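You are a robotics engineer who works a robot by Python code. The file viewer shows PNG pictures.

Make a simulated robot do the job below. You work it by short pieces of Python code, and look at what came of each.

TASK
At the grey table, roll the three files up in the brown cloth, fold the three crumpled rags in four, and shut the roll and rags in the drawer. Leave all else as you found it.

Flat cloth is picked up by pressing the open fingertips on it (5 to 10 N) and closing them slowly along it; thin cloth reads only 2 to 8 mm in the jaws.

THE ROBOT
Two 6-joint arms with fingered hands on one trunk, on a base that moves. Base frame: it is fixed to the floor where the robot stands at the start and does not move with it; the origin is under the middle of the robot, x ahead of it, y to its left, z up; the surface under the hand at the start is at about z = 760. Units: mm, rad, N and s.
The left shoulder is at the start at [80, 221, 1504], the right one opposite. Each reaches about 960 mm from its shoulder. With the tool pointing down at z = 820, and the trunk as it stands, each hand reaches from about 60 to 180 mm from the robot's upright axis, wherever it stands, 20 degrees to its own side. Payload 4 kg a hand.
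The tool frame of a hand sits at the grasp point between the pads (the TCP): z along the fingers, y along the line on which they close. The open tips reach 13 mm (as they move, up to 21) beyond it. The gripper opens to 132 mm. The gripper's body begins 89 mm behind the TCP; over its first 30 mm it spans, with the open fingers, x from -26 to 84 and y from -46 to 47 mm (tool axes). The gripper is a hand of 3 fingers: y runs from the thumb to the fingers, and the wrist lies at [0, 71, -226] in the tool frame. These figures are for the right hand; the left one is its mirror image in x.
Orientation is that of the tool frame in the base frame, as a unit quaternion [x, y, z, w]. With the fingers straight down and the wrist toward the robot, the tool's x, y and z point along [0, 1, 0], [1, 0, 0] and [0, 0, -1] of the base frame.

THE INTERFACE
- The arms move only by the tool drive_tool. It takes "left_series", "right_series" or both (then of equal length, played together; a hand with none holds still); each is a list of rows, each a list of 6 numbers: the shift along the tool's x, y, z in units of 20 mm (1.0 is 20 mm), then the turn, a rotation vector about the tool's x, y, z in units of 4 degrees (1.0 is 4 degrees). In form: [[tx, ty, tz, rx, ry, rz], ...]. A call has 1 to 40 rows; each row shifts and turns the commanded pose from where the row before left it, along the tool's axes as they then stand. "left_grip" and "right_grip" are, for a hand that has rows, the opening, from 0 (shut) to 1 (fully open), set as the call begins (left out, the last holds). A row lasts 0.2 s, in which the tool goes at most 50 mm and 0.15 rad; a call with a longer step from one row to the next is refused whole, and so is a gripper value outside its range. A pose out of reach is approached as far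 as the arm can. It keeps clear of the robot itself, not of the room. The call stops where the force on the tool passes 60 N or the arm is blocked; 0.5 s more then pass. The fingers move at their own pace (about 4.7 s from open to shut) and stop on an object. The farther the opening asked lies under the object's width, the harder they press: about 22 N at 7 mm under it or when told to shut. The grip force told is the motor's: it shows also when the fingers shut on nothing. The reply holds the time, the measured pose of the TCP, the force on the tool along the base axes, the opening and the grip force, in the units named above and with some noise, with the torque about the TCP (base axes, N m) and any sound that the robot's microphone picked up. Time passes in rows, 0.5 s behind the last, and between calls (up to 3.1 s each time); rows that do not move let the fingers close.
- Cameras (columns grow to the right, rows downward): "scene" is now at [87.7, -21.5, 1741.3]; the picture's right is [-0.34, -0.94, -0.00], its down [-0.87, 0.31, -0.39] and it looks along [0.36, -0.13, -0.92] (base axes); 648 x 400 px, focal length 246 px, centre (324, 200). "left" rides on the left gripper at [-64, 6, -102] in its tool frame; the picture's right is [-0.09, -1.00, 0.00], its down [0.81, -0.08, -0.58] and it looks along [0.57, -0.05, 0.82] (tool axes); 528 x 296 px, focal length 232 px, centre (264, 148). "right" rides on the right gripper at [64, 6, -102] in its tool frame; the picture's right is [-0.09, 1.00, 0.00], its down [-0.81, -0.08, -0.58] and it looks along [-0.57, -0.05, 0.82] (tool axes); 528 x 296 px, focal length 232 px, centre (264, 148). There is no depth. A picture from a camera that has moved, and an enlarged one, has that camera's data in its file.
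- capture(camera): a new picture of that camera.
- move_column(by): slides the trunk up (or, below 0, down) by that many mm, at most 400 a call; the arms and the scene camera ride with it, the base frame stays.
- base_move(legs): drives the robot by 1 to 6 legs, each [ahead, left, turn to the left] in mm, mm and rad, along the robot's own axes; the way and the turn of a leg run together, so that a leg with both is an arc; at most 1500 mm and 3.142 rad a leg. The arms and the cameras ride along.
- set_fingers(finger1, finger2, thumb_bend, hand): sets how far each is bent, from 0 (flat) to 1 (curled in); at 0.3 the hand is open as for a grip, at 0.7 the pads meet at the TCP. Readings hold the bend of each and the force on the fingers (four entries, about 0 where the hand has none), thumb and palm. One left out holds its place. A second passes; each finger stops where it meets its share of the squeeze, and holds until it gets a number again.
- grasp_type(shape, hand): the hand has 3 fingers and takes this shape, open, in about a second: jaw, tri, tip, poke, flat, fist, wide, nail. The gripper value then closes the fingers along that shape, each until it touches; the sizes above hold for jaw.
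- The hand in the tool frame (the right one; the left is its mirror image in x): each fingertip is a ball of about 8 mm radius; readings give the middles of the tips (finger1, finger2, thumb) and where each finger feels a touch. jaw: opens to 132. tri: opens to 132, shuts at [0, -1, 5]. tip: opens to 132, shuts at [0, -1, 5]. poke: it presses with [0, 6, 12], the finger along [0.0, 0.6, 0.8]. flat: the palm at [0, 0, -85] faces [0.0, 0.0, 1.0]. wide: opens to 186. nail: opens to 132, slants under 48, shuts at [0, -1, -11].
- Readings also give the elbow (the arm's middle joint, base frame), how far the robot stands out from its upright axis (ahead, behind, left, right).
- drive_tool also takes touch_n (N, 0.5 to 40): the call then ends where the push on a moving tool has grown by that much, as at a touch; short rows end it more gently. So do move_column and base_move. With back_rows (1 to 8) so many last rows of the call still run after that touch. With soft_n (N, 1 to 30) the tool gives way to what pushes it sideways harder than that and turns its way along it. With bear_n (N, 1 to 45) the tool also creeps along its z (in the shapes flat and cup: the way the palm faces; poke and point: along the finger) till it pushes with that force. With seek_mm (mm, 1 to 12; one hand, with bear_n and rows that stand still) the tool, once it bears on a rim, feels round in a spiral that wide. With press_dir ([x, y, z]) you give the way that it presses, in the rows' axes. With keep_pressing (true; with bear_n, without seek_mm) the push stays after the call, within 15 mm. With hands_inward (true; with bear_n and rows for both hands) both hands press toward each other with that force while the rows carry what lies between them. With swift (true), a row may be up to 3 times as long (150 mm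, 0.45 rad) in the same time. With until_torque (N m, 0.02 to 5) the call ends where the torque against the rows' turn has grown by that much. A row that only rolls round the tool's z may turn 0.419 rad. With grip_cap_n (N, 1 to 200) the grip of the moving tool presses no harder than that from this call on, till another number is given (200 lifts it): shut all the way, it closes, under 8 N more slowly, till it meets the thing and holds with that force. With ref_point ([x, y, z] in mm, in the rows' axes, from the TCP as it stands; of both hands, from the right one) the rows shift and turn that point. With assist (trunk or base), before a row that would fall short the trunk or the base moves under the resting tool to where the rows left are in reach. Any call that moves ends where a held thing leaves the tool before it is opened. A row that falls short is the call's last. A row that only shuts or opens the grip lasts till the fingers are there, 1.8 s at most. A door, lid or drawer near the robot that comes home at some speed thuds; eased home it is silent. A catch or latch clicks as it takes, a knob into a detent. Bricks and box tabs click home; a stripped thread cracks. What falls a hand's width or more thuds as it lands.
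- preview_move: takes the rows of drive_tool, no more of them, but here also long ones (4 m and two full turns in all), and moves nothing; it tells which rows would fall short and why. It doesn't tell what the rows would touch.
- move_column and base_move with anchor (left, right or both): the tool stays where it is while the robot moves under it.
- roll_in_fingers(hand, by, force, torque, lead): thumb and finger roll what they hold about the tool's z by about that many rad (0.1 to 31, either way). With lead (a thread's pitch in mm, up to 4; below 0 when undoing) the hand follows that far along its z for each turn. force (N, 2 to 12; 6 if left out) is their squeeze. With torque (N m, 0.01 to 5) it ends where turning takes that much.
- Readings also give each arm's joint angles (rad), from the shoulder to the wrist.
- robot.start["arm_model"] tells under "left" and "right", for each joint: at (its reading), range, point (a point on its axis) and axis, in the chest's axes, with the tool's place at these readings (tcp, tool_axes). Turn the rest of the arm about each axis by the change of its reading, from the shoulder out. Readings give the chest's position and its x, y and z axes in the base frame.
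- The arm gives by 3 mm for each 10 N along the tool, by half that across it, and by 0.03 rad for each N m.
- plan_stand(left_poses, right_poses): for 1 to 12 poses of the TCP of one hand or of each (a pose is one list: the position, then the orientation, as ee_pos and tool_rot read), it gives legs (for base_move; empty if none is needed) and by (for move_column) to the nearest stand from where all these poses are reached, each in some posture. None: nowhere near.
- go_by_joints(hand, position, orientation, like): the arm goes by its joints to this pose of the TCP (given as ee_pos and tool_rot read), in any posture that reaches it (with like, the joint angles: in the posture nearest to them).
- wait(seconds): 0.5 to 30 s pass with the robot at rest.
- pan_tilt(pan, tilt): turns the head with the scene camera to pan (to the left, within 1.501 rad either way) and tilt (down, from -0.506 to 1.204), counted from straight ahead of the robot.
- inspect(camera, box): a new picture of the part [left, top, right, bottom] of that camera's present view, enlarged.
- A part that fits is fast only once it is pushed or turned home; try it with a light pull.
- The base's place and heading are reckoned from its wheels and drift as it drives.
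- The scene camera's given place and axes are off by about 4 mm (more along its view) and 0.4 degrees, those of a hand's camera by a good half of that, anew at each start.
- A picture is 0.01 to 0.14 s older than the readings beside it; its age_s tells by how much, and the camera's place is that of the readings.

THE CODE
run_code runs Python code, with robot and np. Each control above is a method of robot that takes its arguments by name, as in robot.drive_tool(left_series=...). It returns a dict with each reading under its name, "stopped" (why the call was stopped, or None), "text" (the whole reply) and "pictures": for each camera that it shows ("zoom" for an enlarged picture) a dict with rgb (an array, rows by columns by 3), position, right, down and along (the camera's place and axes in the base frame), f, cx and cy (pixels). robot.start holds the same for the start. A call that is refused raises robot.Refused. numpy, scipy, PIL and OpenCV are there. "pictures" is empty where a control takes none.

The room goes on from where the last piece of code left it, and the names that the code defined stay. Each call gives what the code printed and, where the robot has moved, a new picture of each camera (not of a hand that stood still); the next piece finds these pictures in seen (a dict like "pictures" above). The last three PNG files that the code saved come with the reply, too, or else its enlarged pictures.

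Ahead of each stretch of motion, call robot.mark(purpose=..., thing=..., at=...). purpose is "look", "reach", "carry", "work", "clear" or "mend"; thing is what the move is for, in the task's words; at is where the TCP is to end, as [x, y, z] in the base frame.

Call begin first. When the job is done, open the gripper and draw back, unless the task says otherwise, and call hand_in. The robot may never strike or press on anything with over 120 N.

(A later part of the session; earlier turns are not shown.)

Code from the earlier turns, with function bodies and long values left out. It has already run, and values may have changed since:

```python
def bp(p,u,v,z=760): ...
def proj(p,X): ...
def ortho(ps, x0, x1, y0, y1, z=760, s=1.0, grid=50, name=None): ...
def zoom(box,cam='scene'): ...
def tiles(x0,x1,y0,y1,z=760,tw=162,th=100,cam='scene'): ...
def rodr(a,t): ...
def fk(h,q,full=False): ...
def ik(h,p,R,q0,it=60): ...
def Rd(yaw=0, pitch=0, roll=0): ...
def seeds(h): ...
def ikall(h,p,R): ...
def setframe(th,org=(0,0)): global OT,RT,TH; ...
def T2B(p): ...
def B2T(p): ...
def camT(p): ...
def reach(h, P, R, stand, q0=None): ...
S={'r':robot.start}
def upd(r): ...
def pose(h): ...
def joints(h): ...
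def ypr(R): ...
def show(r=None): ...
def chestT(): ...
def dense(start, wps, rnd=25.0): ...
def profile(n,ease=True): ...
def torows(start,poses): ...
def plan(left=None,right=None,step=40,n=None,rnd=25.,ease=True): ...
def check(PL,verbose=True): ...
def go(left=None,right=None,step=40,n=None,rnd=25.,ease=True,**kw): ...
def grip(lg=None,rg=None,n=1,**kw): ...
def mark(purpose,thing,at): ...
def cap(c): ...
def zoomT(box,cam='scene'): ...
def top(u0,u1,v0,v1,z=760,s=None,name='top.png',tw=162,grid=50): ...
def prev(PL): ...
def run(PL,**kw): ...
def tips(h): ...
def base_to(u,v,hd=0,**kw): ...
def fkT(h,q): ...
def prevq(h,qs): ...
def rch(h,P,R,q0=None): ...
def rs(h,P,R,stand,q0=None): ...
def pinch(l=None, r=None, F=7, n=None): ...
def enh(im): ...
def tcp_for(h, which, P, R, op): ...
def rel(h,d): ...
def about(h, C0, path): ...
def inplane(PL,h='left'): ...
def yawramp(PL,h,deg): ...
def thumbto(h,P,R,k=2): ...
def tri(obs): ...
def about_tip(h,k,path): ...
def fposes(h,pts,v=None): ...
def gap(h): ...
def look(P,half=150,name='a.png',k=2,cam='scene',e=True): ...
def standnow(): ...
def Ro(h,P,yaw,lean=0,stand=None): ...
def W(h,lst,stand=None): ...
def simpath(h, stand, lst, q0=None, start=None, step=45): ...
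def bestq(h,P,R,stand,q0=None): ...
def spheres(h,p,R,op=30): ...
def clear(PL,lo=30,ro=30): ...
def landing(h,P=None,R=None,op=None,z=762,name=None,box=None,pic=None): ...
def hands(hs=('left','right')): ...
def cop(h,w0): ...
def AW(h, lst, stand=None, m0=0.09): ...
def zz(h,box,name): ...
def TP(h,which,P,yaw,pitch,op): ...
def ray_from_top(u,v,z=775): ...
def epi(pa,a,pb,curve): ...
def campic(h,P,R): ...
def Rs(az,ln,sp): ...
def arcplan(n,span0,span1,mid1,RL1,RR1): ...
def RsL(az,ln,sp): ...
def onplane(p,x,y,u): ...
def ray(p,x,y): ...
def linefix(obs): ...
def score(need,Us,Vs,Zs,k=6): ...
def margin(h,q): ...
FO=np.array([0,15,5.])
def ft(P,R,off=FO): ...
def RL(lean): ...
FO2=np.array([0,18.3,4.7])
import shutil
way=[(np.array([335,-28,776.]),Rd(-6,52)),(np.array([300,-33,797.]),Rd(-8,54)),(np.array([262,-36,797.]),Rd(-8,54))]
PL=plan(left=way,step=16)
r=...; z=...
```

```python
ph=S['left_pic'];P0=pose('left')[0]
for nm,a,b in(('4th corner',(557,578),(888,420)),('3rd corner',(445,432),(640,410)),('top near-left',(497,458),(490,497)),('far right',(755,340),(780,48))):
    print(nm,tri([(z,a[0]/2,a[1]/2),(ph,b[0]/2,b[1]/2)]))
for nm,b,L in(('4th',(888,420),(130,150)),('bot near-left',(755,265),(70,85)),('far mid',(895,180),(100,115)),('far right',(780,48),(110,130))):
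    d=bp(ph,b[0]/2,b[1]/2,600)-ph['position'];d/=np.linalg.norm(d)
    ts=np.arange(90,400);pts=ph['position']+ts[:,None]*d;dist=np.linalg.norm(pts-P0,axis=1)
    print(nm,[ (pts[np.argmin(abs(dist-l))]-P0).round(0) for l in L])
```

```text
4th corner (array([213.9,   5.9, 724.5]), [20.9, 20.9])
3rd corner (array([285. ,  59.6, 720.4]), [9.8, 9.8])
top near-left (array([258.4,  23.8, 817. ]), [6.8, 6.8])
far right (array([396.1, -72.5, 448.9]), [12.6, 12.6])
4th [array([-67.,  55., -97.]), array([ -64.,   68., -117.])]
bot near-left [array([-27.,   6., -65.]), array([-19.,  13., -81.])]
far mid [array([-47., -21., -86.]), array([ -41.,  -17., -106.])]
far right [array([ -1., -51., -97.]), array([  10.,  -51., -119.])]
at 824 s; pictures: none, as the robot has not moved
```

```python
for pit in (70,78,85,92):
    way=[(np.array([290,-46,775.]),Rd(-8,(54+pit)/2)),(np.array([325,-50,762.]),Rd(-8,pit))]
    PL=plan(left=way,step=20);print(pit,len(PL['left']),prev(PL),reach('left',*way[-1],standnow(),joints('left')))
way=[(np.array([290,-46,775.]),Rd(-8,68)),(np.array([322,-50,762.]),Rd(-8,82))]
PL=plan(left=way,step=20)
mark('carry','beige rag',way[-1][0])
r=run(PL)
hands(['left'])
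z=look([320,-40,700],160,'a.png')
```

```text
70 7 [] (array([-1.15678075, -0.38156681,  1.33762476, -0.65078695, -0.77622685,
        1.44894029]), True)
78 9 [] (array([-1.26425695, -0.34252384,  1.20285771, -0.91592718, -0.7739761 ,
        1.77545513]), True)
85 11 [] (array([-1.34621423, -0.28656551,  1.04965508, -1.13365557, -0.81578514,
        2.04928664]), True)
92 13 [] (array([-1.41070104, -0.20394636,  0.84825166, -1.32922136, -0.88594558,
        2.30574236]), True)
t 828.7 stopped: None | base [  -0. -102.] 0.2 chest z 1495.8
  left [321.2 -50.5 762.6] ypr [-8.2 82.1  0.4] open 6.3 gripF 22.1 F [ 1.1 -2.4 -4.5] ff [0.1, 0.0, 0.0, 0.1, 0.1, 0.0] q [-1.35 -0.32  1.12 -1.03 -0.82  1.96]
  right [ 288.6 -345.6  850.3] ypr [ 0.  27.9  0. ] open 42.6 gripF 0.0 F [ 0.5 -0.4  0.4] ff [0.0, 0.1, 0.0, 0.0, 0.0, 0.0] q [ 0.12 -0.56  2.02 -0.02 -1.67 -0.12]
   left joints allow a turn about the tool's z of: [1.396, -0.524]
gaps 16.1 59.7
at 829 s; pictures: scene, left, left.png, a.png
```

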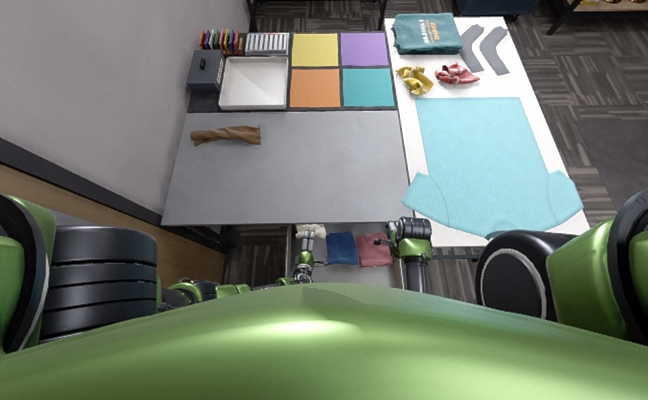

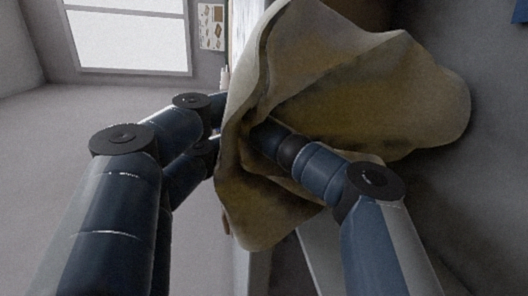

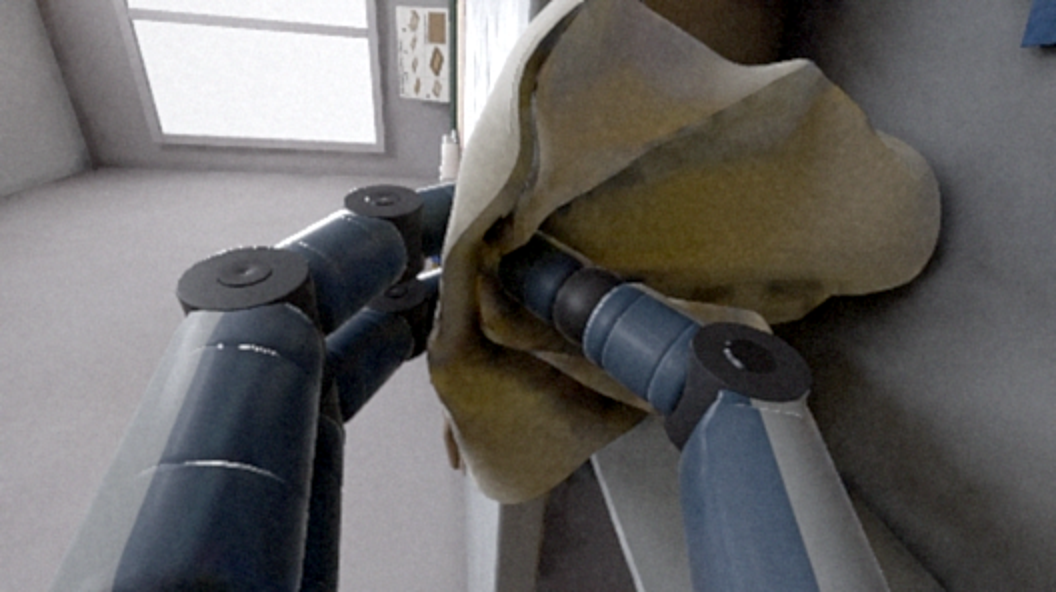

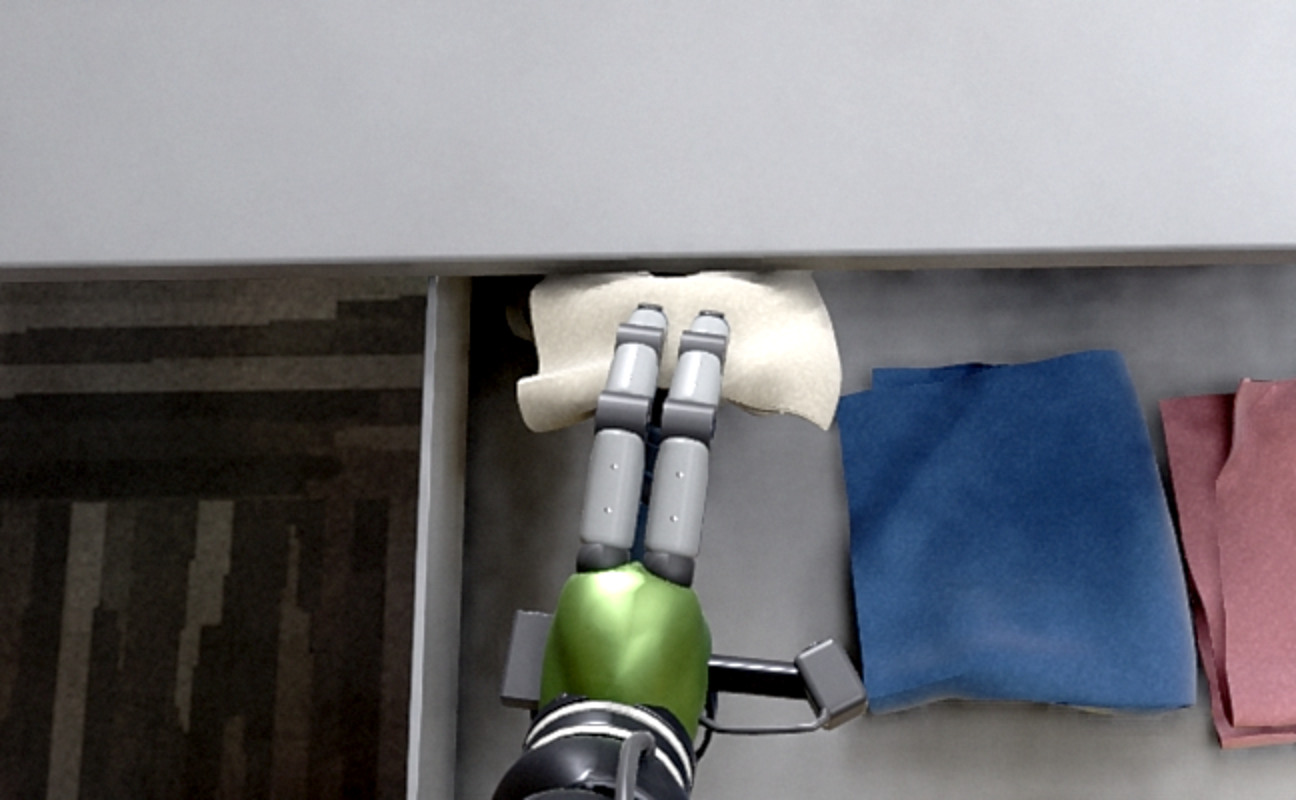

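```python
ph=S['left_pic'];P0=pose('left')[0]
for nm,b,L in(('low',(940,200),(100,115,130)),('low2',(900,285),(100,115,130)),('bot near-left',(765,320),(70,85)),('far right',(805,62),(100,115,130))):
    d=bp(ph,b[0]/2,b[1]/2,600)-ph['position'];d/=np.linalg.norm(d)
    ts=np.arange(110,400);pts=ph['position']+ts[:,None]*d;dist=np.linalg.norm(pts-P0,axis=1)
    print(nm,[ (pts[np.argmin(abs(dist-l))]-P0).round(0) for l in L])
way=[(np.array([322,-50,742.]),Rd(-8,82)),(np.array([305,-52,722.]),Rd(-8,76)),(np.array([275,-55,700.]),Rd(-8,62))]
PL=plan(left=way,step=12,rnd=10.);print(len(PL['left']),prev(PL))
```

```text
low [array([-16., -26., -95.]), array([  -1.,  -22., -113.]), array([  11.,  -19., -128.])]
low2 [array([-13.,  -2., -99.]), array([  -0.,    4., -115.]), array([  11.,   10., -129.])]
bot near-left [array([ -5.,  13., -69.]), array([  9.,  22., -81.])]
far right [array([ 27., -54., -80.]), array([ 43., -54., -92.]), array([  58.,  -55., -103.])]
14 []
at 829 s; pictures: scene
```

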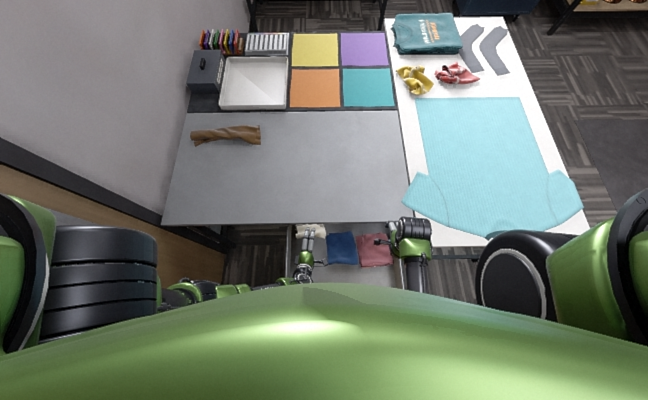

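```python
way=[(np.array([321,-50,743.]),Rd(-8,82)),(np.array([298,-51,731.]),Rd(-8,80)),(np.array([272,-53,712.]),Rd(-8,72))]
PL=plan(left=way,step=12,rnd=8.);print(len(PL['left']),prev(PL))
mark('carry','beige rag',[240,-56,657])
r=run(PL)
hands(['left'])
z=look([320,-40,660],160,'a.png')
```

```text
10 []
t 831.6 stopped: None | base [  -0. -102.] 0.2 chest z 1495.8
  left [272.2 -52.8 711.7] ypr [-9.  72.   0.7] open 6.3 gripF 22.2 F [ 1.8 -2.7 -3.4] ff [0.1, 0.1, 0.0, 0.0, 0.0, 0.0] q [-1.55 -0.27  1.02 -0.79 -0.83  1.98]
  right [ 288.6 -345.6  850.3] ypr [ 0.  27.9  0. ] open 42.6 gripF 0.1 F [ 0.4 -0.8  0.5] ff [0.1, 0.0, 0.0, 0.0, 0.0, 0.1] q [ 0.12 -0.56  2.02 -0.02 -1.67 -0.12]
   left joints allow a turn about the tool's z of: [1.222, -0.524]
gaps 16.1 59.7
at 832 s; pictures: scene, left, left.png, a.png
```

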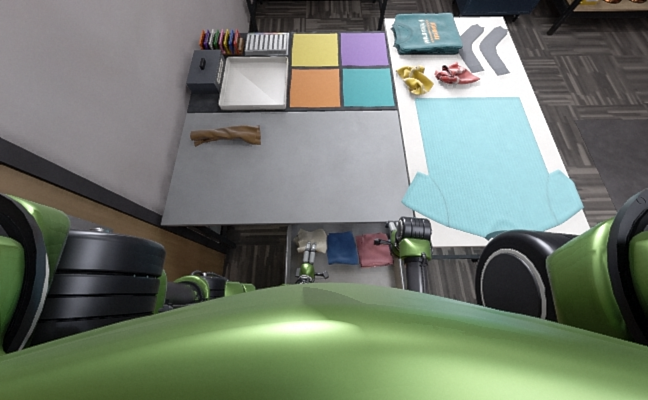

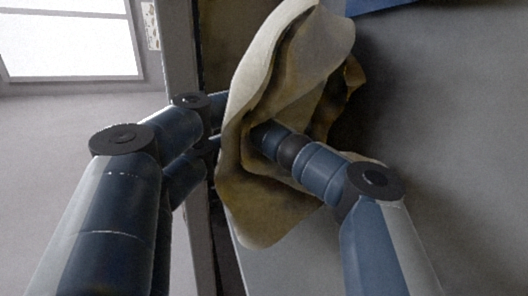

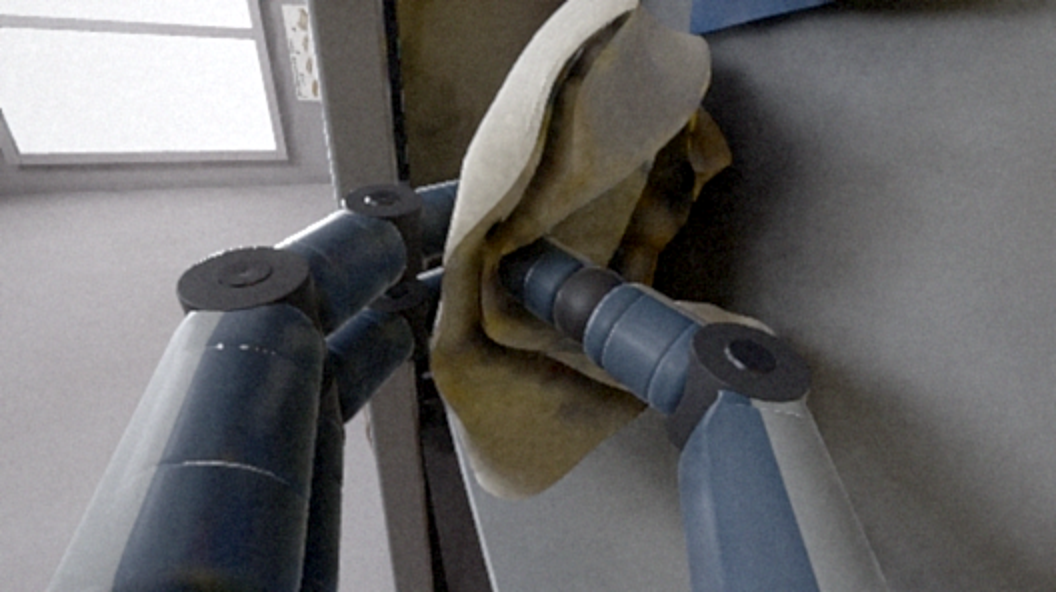

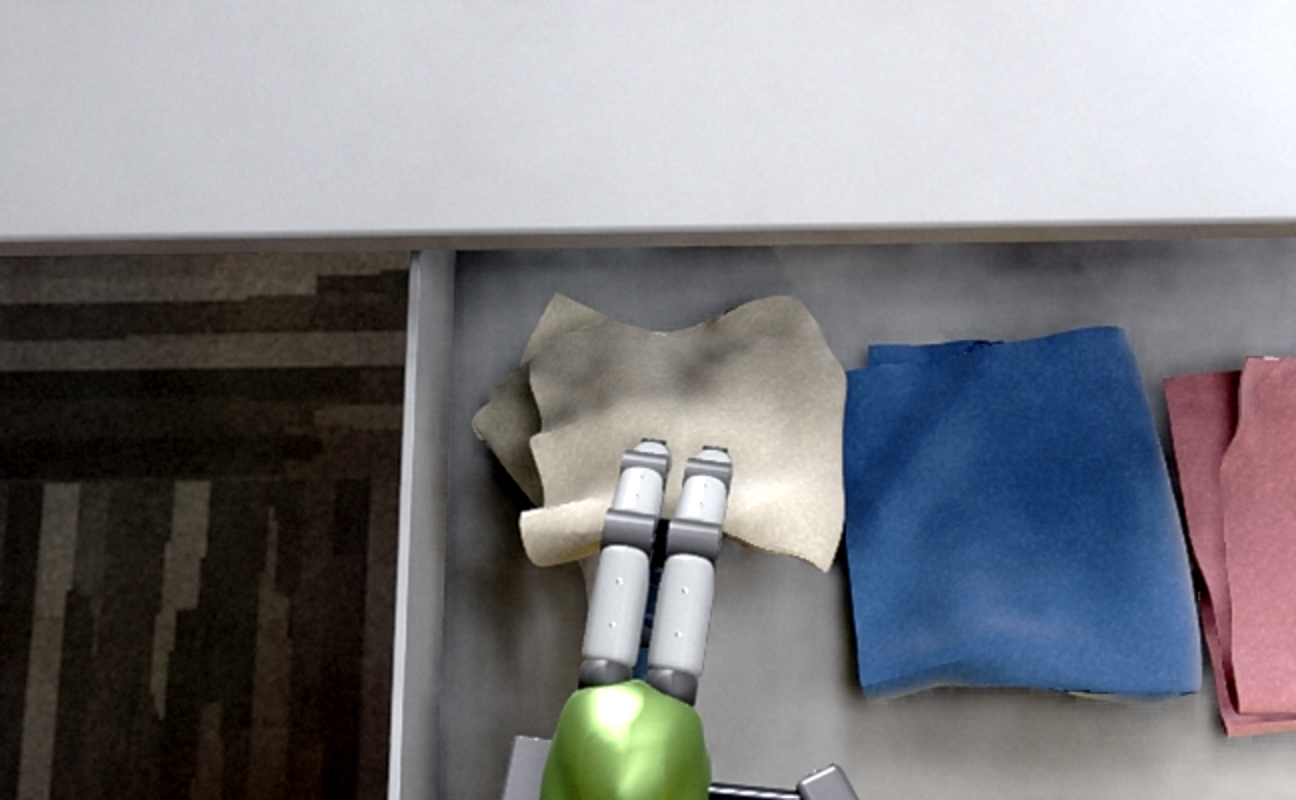

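```python
way=[(np.array([254,-53,701.]),Rd(-8,55)),(np.array([241,-55,684.]),Rd(-8,41)),(np.array([234,-61,658.]),Rd(-8,30))]
PL=plan(left=way,step=14,rnd=8.);print(len(PL['left']),prev(PL))
r=run(PL)
hands(['left'])
z=look([300,-40,640],160,'a.png')
```

```text
20 []
t 836.4 stopped: None | base [  -0. -102.] 0.2 chest z 1495.8
  left [233.9 -61.5 658.4] ypr [-7.9 30.  -0.1] open 5.9 gripF 22.2 F [-0.  -1.  -1.7] ff [0.0, 0.0, 0.0, 0.1, 0.0, 0.0] q [-1.02 -0.24  1.18  0.16 -1.05  0.8 ]
  right [ 288.7 -345.8  850.3] ypr [ 0.  27.9  0. ] open 42.6 gripF 0.1 F [ 0.3 -1.1 -0.2] ff [0.0, 0.1, 0.0, 0.0, 0.0, 0.0] q [ 0.12 -0.56  2.02 -0.02 -1.67 -0.12]
   left joints allow a turn about the tool's z of: [4.363, -1.396]
gaps 15.0 59.7
at 836 s; pictures: scene, left, left.png, a.png
```

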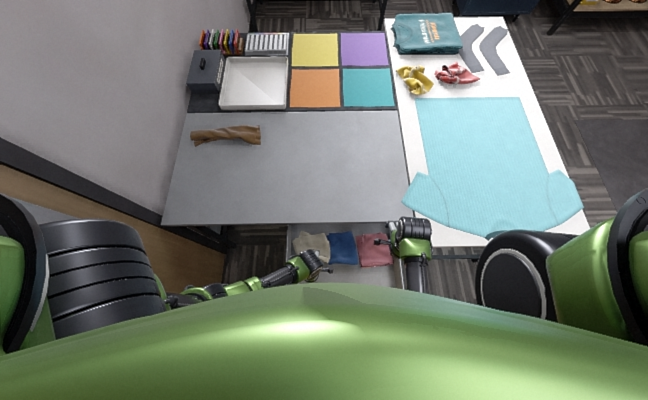

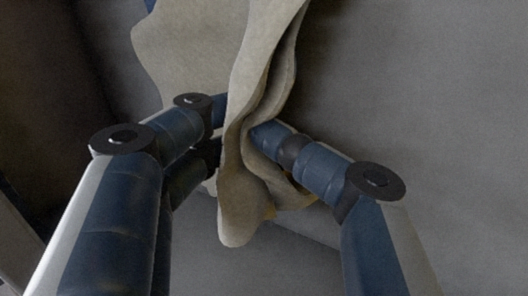

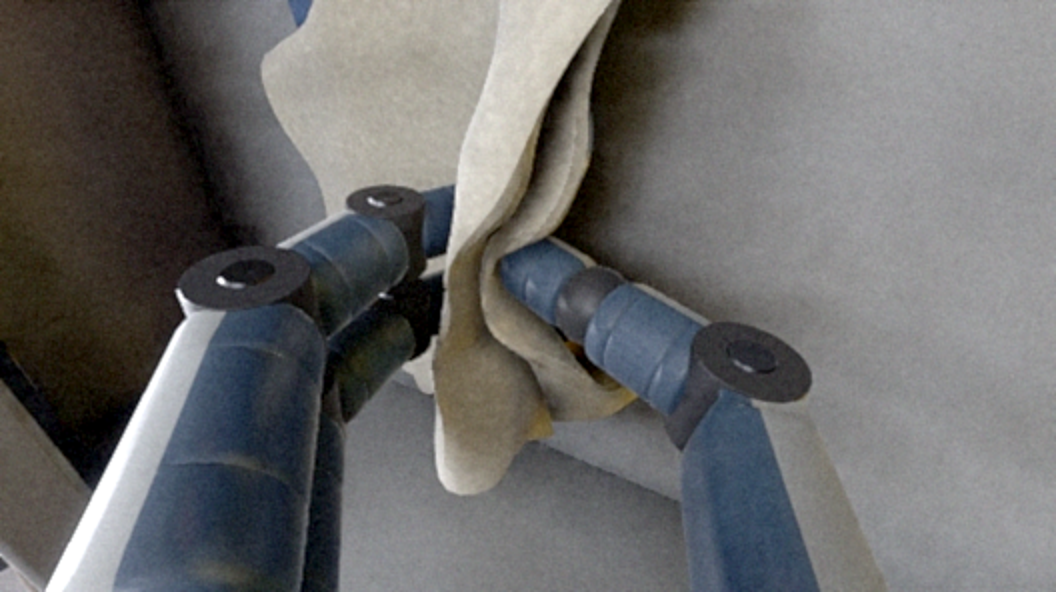

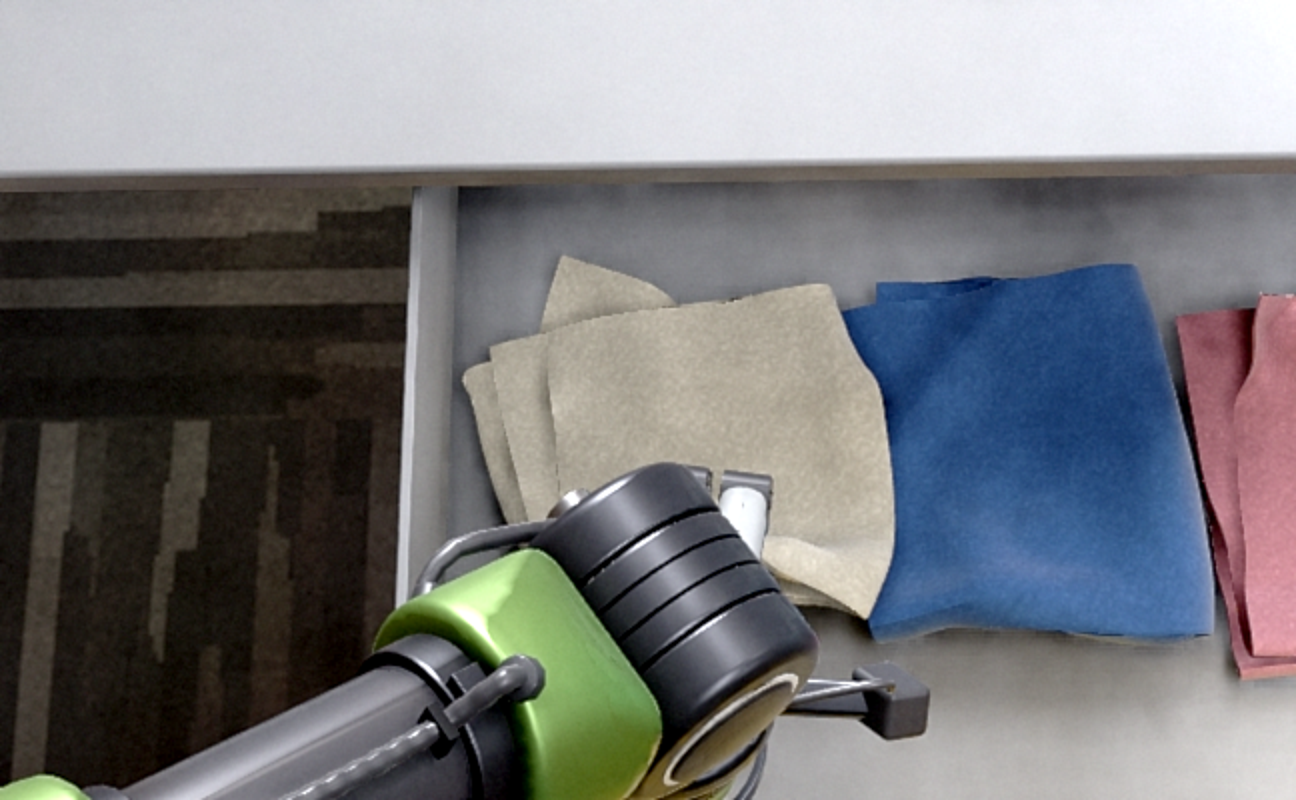

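```python
mark('clear','beige rag',[230,60,840])
grip(lg=42,n=6)
way=[(np.array([204,-58,661.]),Rd(-8,26)),(np.array([198,-50,720.]),Rd(-6,26)),(np.array([200,20,815.]),Rd(0,26)),(np.array([230,130,850.]),Rd(6,26))]
PL=plan(left=way,step=32,rnd=12.);print(len(PL['left']),prev(PL))
hands(['left']);shutil.copy('left.png','b.png')
r=run(PL)
top(170,420,-260,80,z=635,name='top.png',tw=60)
```

```text
t 838.4 stopped: None | base [  -0. -102.] 0.2 chest z 1495.8
  left [233.8 -61.7 658.2] ypr [-7.9 30.  -0.1] open 41.8 gripF 0.0 F [-0.4 -0.8 -1.4] ff [0.1, 0.0, 0.0, 0.0, 0.1, 0.0] q [-1.02 -0.24  1.18  0.16 -1.05  0.8 ]
  right [ 288.7 -345.8  850.3] ypr [ 0.  27.9  0. ] open 42.6 gripF 0.1 F [-0.1 -0.7  0. ] ff [0.0, 0.1, 0.0, 0.0, 0.0, 0.0] q [ 0.12 -0.56  2.02 -0.02 -1.67 -0.12]
   left joints allow a turn about the tool's z of: [4.363, -1.396]
12 []
gaps 58.9 59.7
t 841.4 stopped: None | base [  -0. -102.] 0.2 chest z 1495.8
  left [228.7 131.3 849.3] ypr [ 6.2 25.9 -0.3] open 41.8 gripF 0.0 F [-0.2 -1.1 -1.7] ff [0.0, 0.1, 0.0, 0.1, 0.0, 0.0] q [ 0.12 -0.7   2.08  0.   -1.63 -0.01]
  right [ 288.2 -345.6  850.5] ypr [ 0.  27.9  0. ] open 42.6 gripF 0.1 F [-0.4 -0.7  0.4] ff [0.0, 0.1, 0.1, 0.1, 0.1, 0.1] q [ 0.12 -0.56  2.02 -0.02 -1.67 -0.12]
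   left joints allow a turn about the tool's z of: [2.793, 0.0]
at 841 s; pictures: scene, left, left.png, b.png, top.png
```

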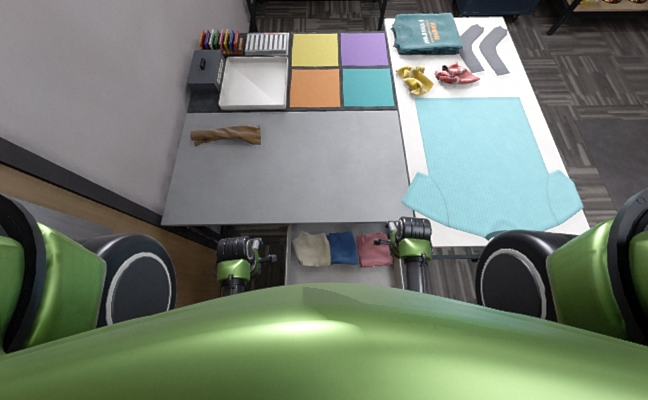

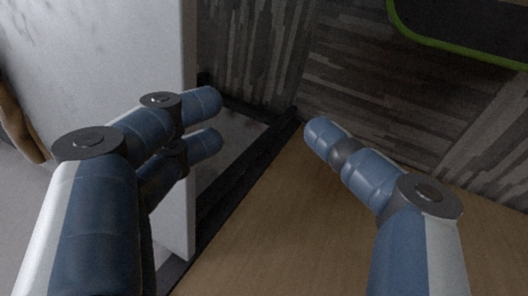

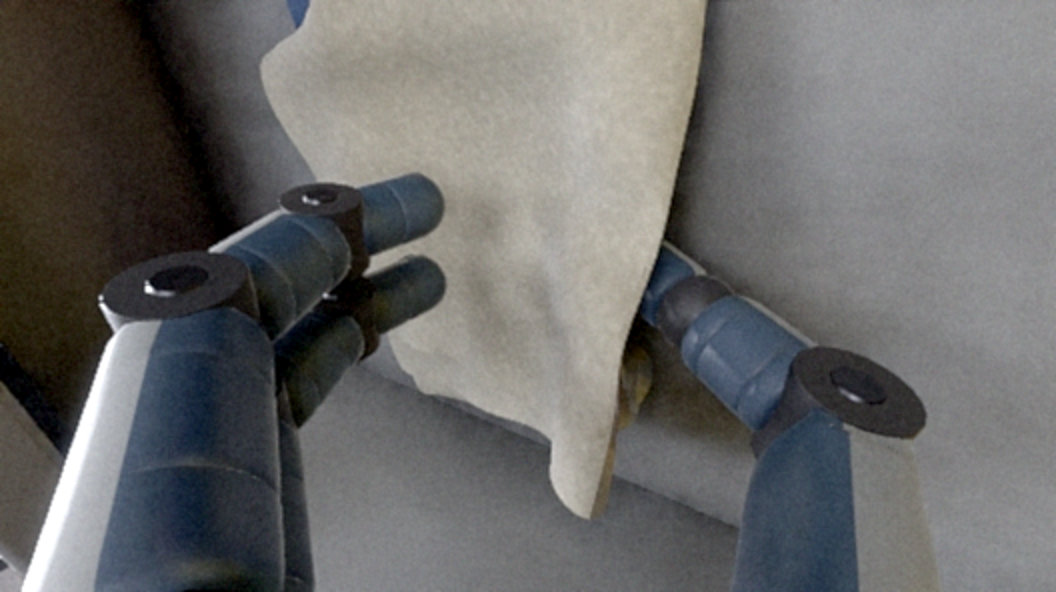

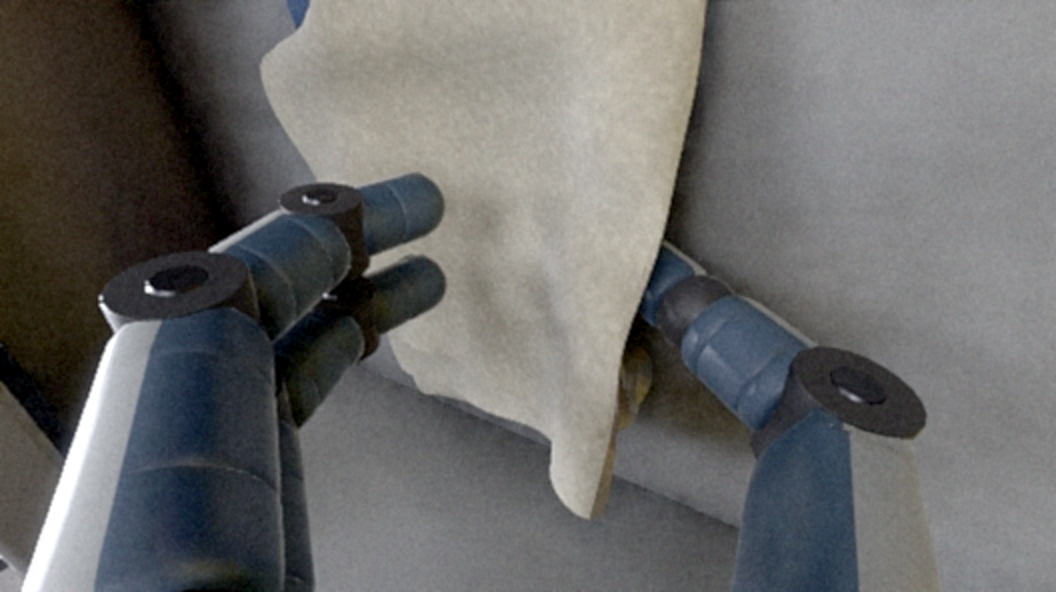

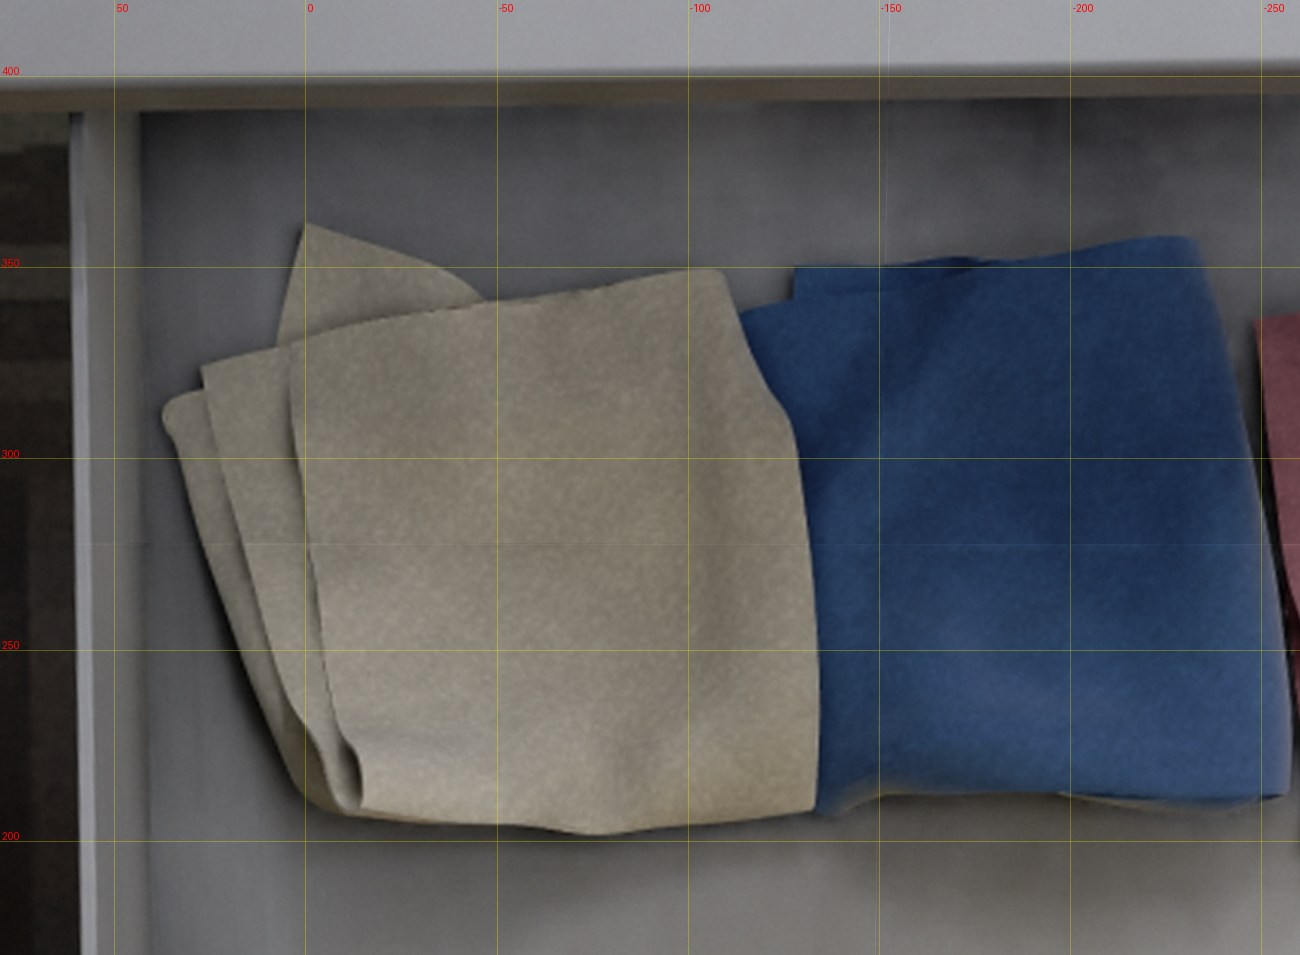

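```python
top(700,900,130,560,z=785,name='top.png',tw=60)
pick=[((800,340,830),Rd(0,6)),((800,340,778),Rd(0,0)),((790,340,880),Rd(0,8))]
score({'left':pick},(280,310,340),(180,190),(1470,1490,1510,1530,1550),6)
print()
place=[((150,-150,800),Rd(0,6)),((140,-150,700),Rd(0,0)),((145,-150,645),Rd(0,-4))]
score({'left':place},(-220,-190,-160,-130),(-60,-100,-140),(1400,1440,1480,1510),8)
```

```text
(-1.0, 280, 180, 1470, [-1.0, 0.08, -1.0])
(-1.0, 280, 180, 1490, [-1.0, 0.19, -1.0])
(-1.0, 280, 180, 1510, [0.06, -1.0, -1.0])
(-1.0, 280, 180, 1530, [0.14, -1.0, -1.0])
(-1.0, 280, 180, 1550, [0.22, -1.0, 0.03])
(-1.0, 280, 190, 1470, [-1.0, 0.09, -1.0])

(0.11, -130, -140, 1480, [0.11, 0.33, 0.19])
(0.08, -130, -60, 1440, [0.08, 0.3, 0.24])
(0.04, -130, -100, 1440, [0.04, 0.25, 0.42])
(0.02, -160, -100, 1440, [0.02, 0.24, 0.3])
(0.0, -130, -140, 1440, [0.0, 0.21, 0.35])
(-1.0, -220, -60, 1400, [-1.0, 0.18, -1.0])
(-1.0, -220, -60, 1440, [0.05, 0.33, -1.0])
(-1.0, -220, -60, 1480, [0.17, -1.0, -1.0])
at 841 s; pictures: top.png
```

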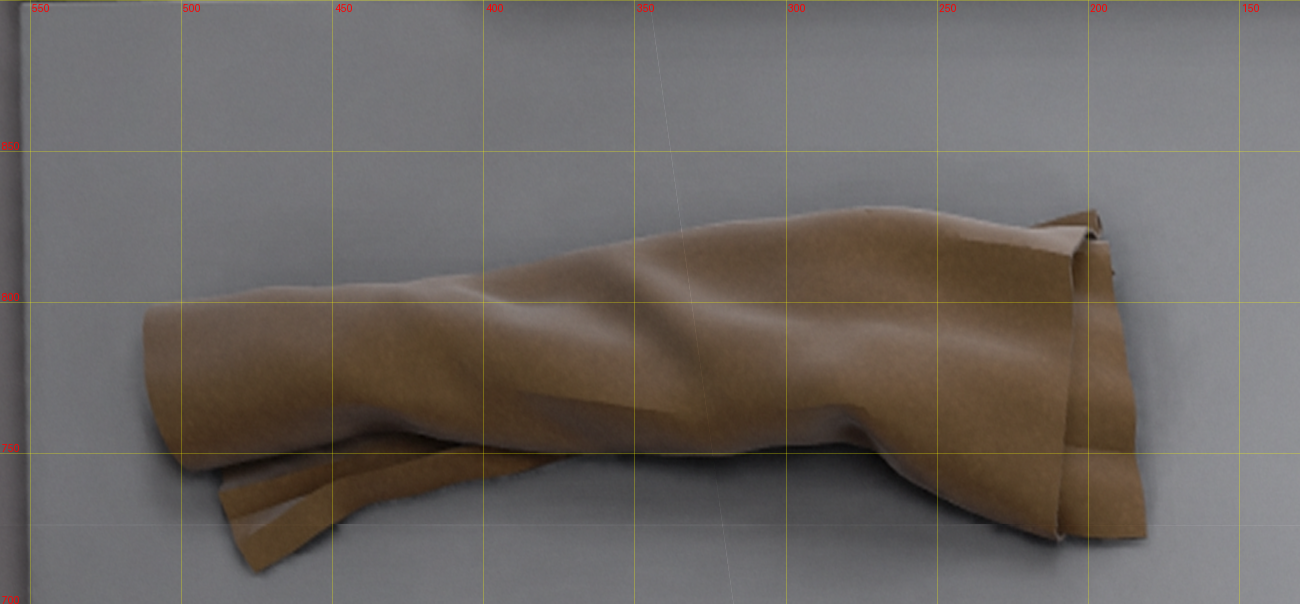

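```python
st=standnow();print(st,S['r']['robot x, y, heading'],S['r']['stands out'])
mark('reach','roll',[570,430,849])
r=upd(robot.base_move(legs=[[90.,float(190-st[1]),0.],[250.,0.,0.]]));show()
print(standnow(),r['text'][:300])
top(700,900,130,560,z=785,name='top.png',tw=60)
```

```text
(np.float64(-3.761810536607178), np.float64(-105.53992620630876), np.float64(1495.7999999999997)) [-17.8, -100.9, -0.168] [330.0, 290.0, 300.0, 300.0]
t 845.5 stopped: None | base [337. 200.] 0.6 chest z 1495.8
  left [569.5 437.1 849.2] ypr [ 6.6 25.9 -0.2] open 41.8 gripF 0.0 F [ 0.4 -0.5 -1.3] ff [0.0, 0.1, 0.0, 0.0, 0.0, 0.0] q [ 0.11 -0.7   2.08  0.   -1.63 -0.  ]
  right [632.1 -39.2 850. ] ypr [ 0.4 27.8 -0. ] open 42.6 gripF 0.2 F [ 0.3 -1.   0.7] ff [0.0, 0.0, 0.0, 0.1, 0.0, 0.1] q [ 0.12 -0.56  2.02 -0.02 -1.67 -0.12]
(np.float64(339.1630744037287), np.float64(198.66818231260862), np.float64(1495.7999999999997)) time: 845.5
left_ee_pos: [635.6, 333.8, 849.2]
left_tool_rot: [0.708, 0.669, 0.153, 0.164]
left_contact_force: [0.3, -0.6, -1.3]
left_ft_torque: [0.11, 0.01, 0.02]
left_opening: 41.8
left_grip_force: 0.0
left_shape: jaw
left_bend: [0.57, 0.57, 0.57]
left_finger forces: [0.0, 0.1, 0.0, 0.0, 0.0, 0.0]
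at 846 s; pictures: scene, right, left, top.png
```

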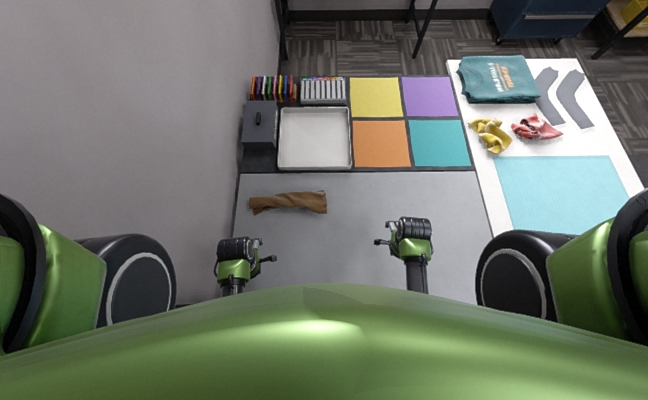

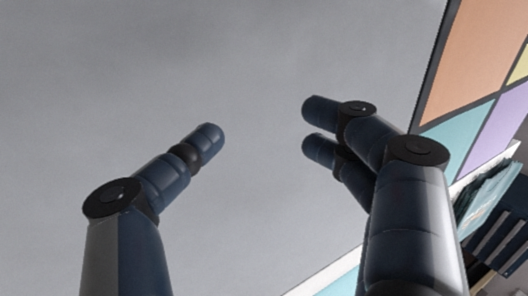

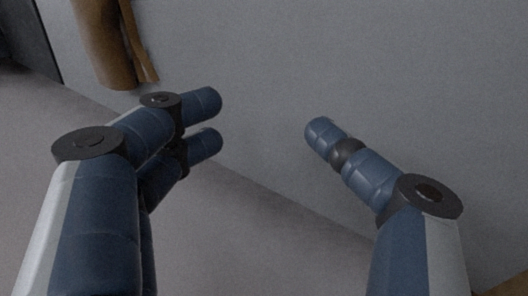

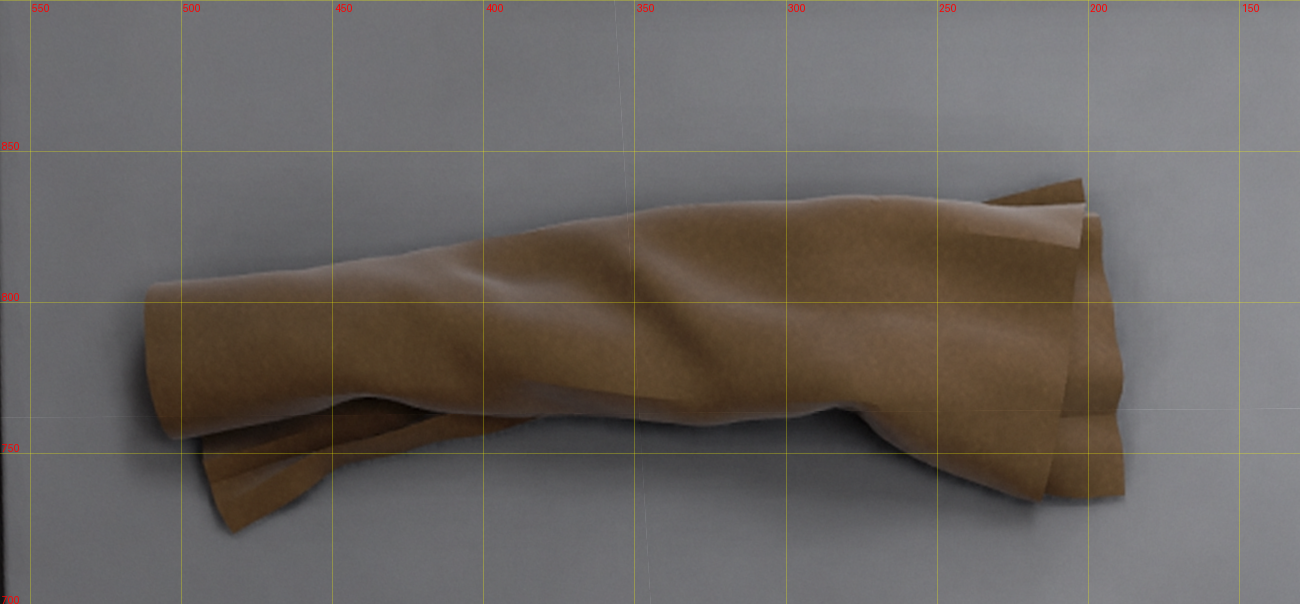

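```python
way=[(np.array([700,375,858.]),Rd(4,20)),(np.array([788,346,832.]),Rd(3,10))]
PL=plan(left=way,step=35);print(len(PL['left']),prev(PL))
print(reach('left',(791,345,776),Rd(3,0),standnow(),joints('left')))
mark('reach','roll',[791,345,776])
r=run(PL,lg=88)
hands(['left'])
landing('left',P=np.array([791,345,775.]),R=Rd(3,0),op=88,z=768,name='b.png')
```

```text
9 []
(array([-0.16094991,  0.26491527,  0.98784375,  0.1456487 , -1.93777566,
        0.21751044]), True)
left 9 rows; bad [7, 8] max dq 0.14 q end [-0.19  0.08  1.43  0.13 -2.01  0.26] max link v 436
t 848.0 stopped: None | base [337. 200.] 0.6 chest z 1495.9
  left [787.9 345.6 830.3] ypr [ 3.2 10.4  0.1] open 89.0 gripF 0.0 F [ 0.5 -0.8 -0.7] ff [0.0, 0.1, 0.1, 0.0, 0.1, 0.1] q [-0.19  0.08  1.43  0.13 -2.01  0.26]
  right [631.5 -39.3 850.1] ypr [ 0.4 27.9 -0. ] open 42.6 gripF 0.0 F [-0.4 -0.9  0.8] ff [0.0, 0.0, 0.1, 0.0, 0.0, 0.0] q [ 0.12 -0.56  2.02 -0.02 -1.67 -0.12]
   left joints allow a turn about the tool's z of: [0.0, -2.793]
gaps 104.6 59.7
at 848 s; pictures: scene, left, left.png, b.png
```

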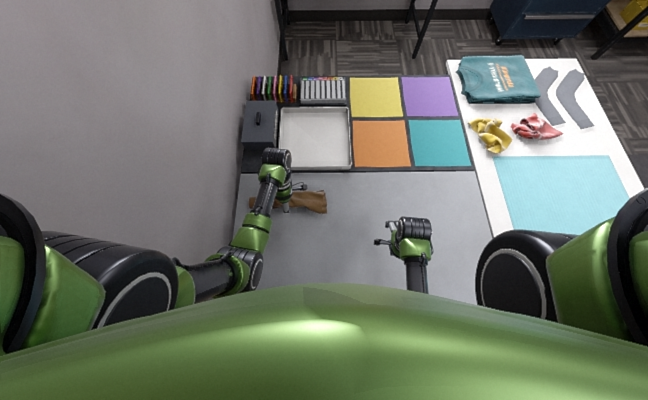

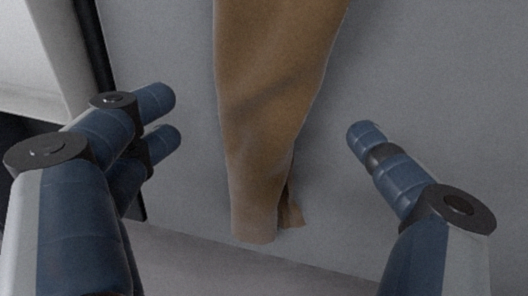

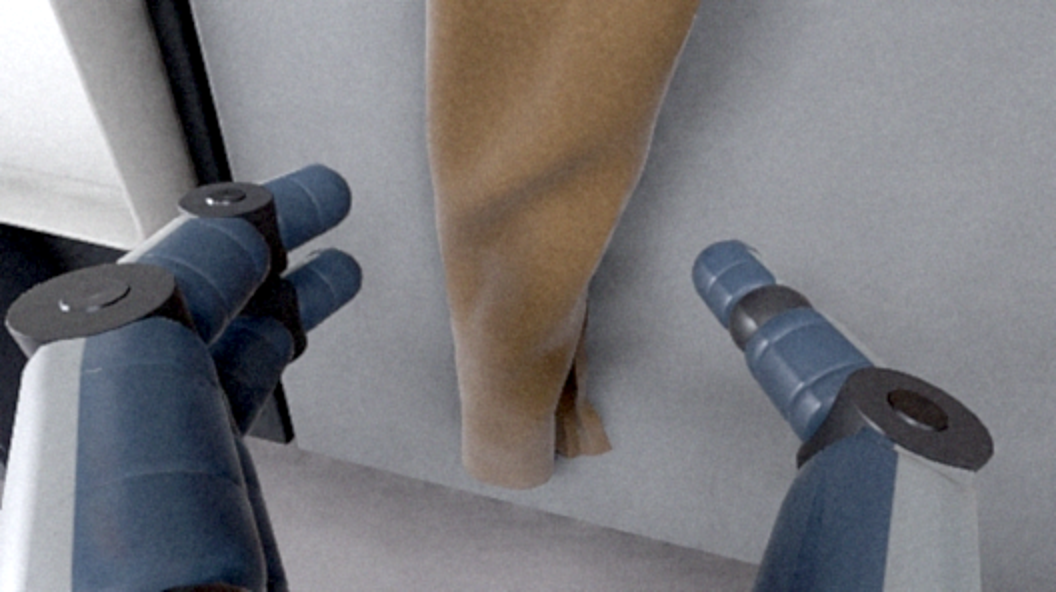

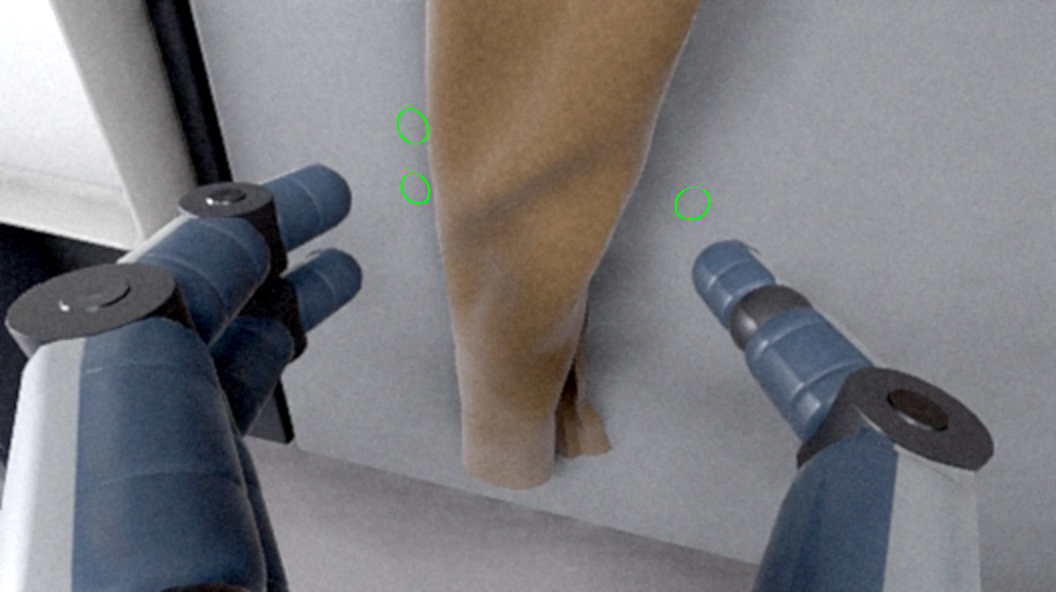

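```python
way=[(np.array([791,346,808.]),Rd(3,6)),(np.array([793,345,783.]),Rd(3,0.5))]
r=go(left=way,step=20)
r=go(left=[(np.array([793,345,769.]),Rd(3,0.5))],step=2.5,ease=False,touch_n=3)
print(tips('left').round(1))
hands(['left'])
```

```text
t 849.3 stopped: None | base [337. 200.] 0.6 chest z 1495.9
  left [792.8 345.2 785.2] ypr [2.7 0.3 0. ] open 89.0 gripF 0.1 F [-0.1 -0.3 -0.4] ff [0.0, 0.0, 0.1, 0.0, 0.1, 0.1] q [-0.17  0.26  1.04  0.14 -1.97  0.22]
  right [631.4 -39.3 850.2] ypr [ 0.4 27.9 -0. ] open 42.6 gripF 0.2 F [-0.1 -1.4  0.8] ff [0.0, 0.0, 0.0, 0.0, 0.1, 0.0] q [ 0.12 -0.56  2.02 -0.02 -1.67 -0.12]
   left joints allow a turn about the tool's z of: [3.316, -2.793]
t 851.2 stopped: stopped in row 7 (left hand): the force on the tool changed by as much as was asked; the commanded pose now lies on the row's line, as far along as the tool got | base [337. 200.] 0.6 chest z 1495.8
  left [792.7 344.6 774.2] ypr [2.7 0.3 0. ] open 89.0 gripF 0.0 F [ 0.4 -0.1  0.2] ff [0.1, 0.1, 0.0, 0.1, 0.0, 0.1] q [-0.17  0.27  0.98  0.14 -1.93  0.21]
  right [632.  -39.3 850. ] ypr [ 0.4 27.9 -0. ] open 42.6 gripF 0.1 F [ 0.  -0.8  0.1] ff [0.0, 0.1, 0.0, 0.0, 0.0, 0.1] q [ 0.12 -0.56  2.02 -0.02 -1.67 -0.12]
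   left joints allow a turn about the tool's z of: [3.316, -2.793] | stopped in row 7 (left hand): the force on the tool changed by as much as was asked; the commanded pose now lies on the row's line, as far along as the tool got
[[845.3 335.2 769.5]
 [844.  358.6 769.7]
 [740.2 342.3 770.3]]
gaps 104.6 59.7
at 851 s; pictures: scene, left, left.png
```

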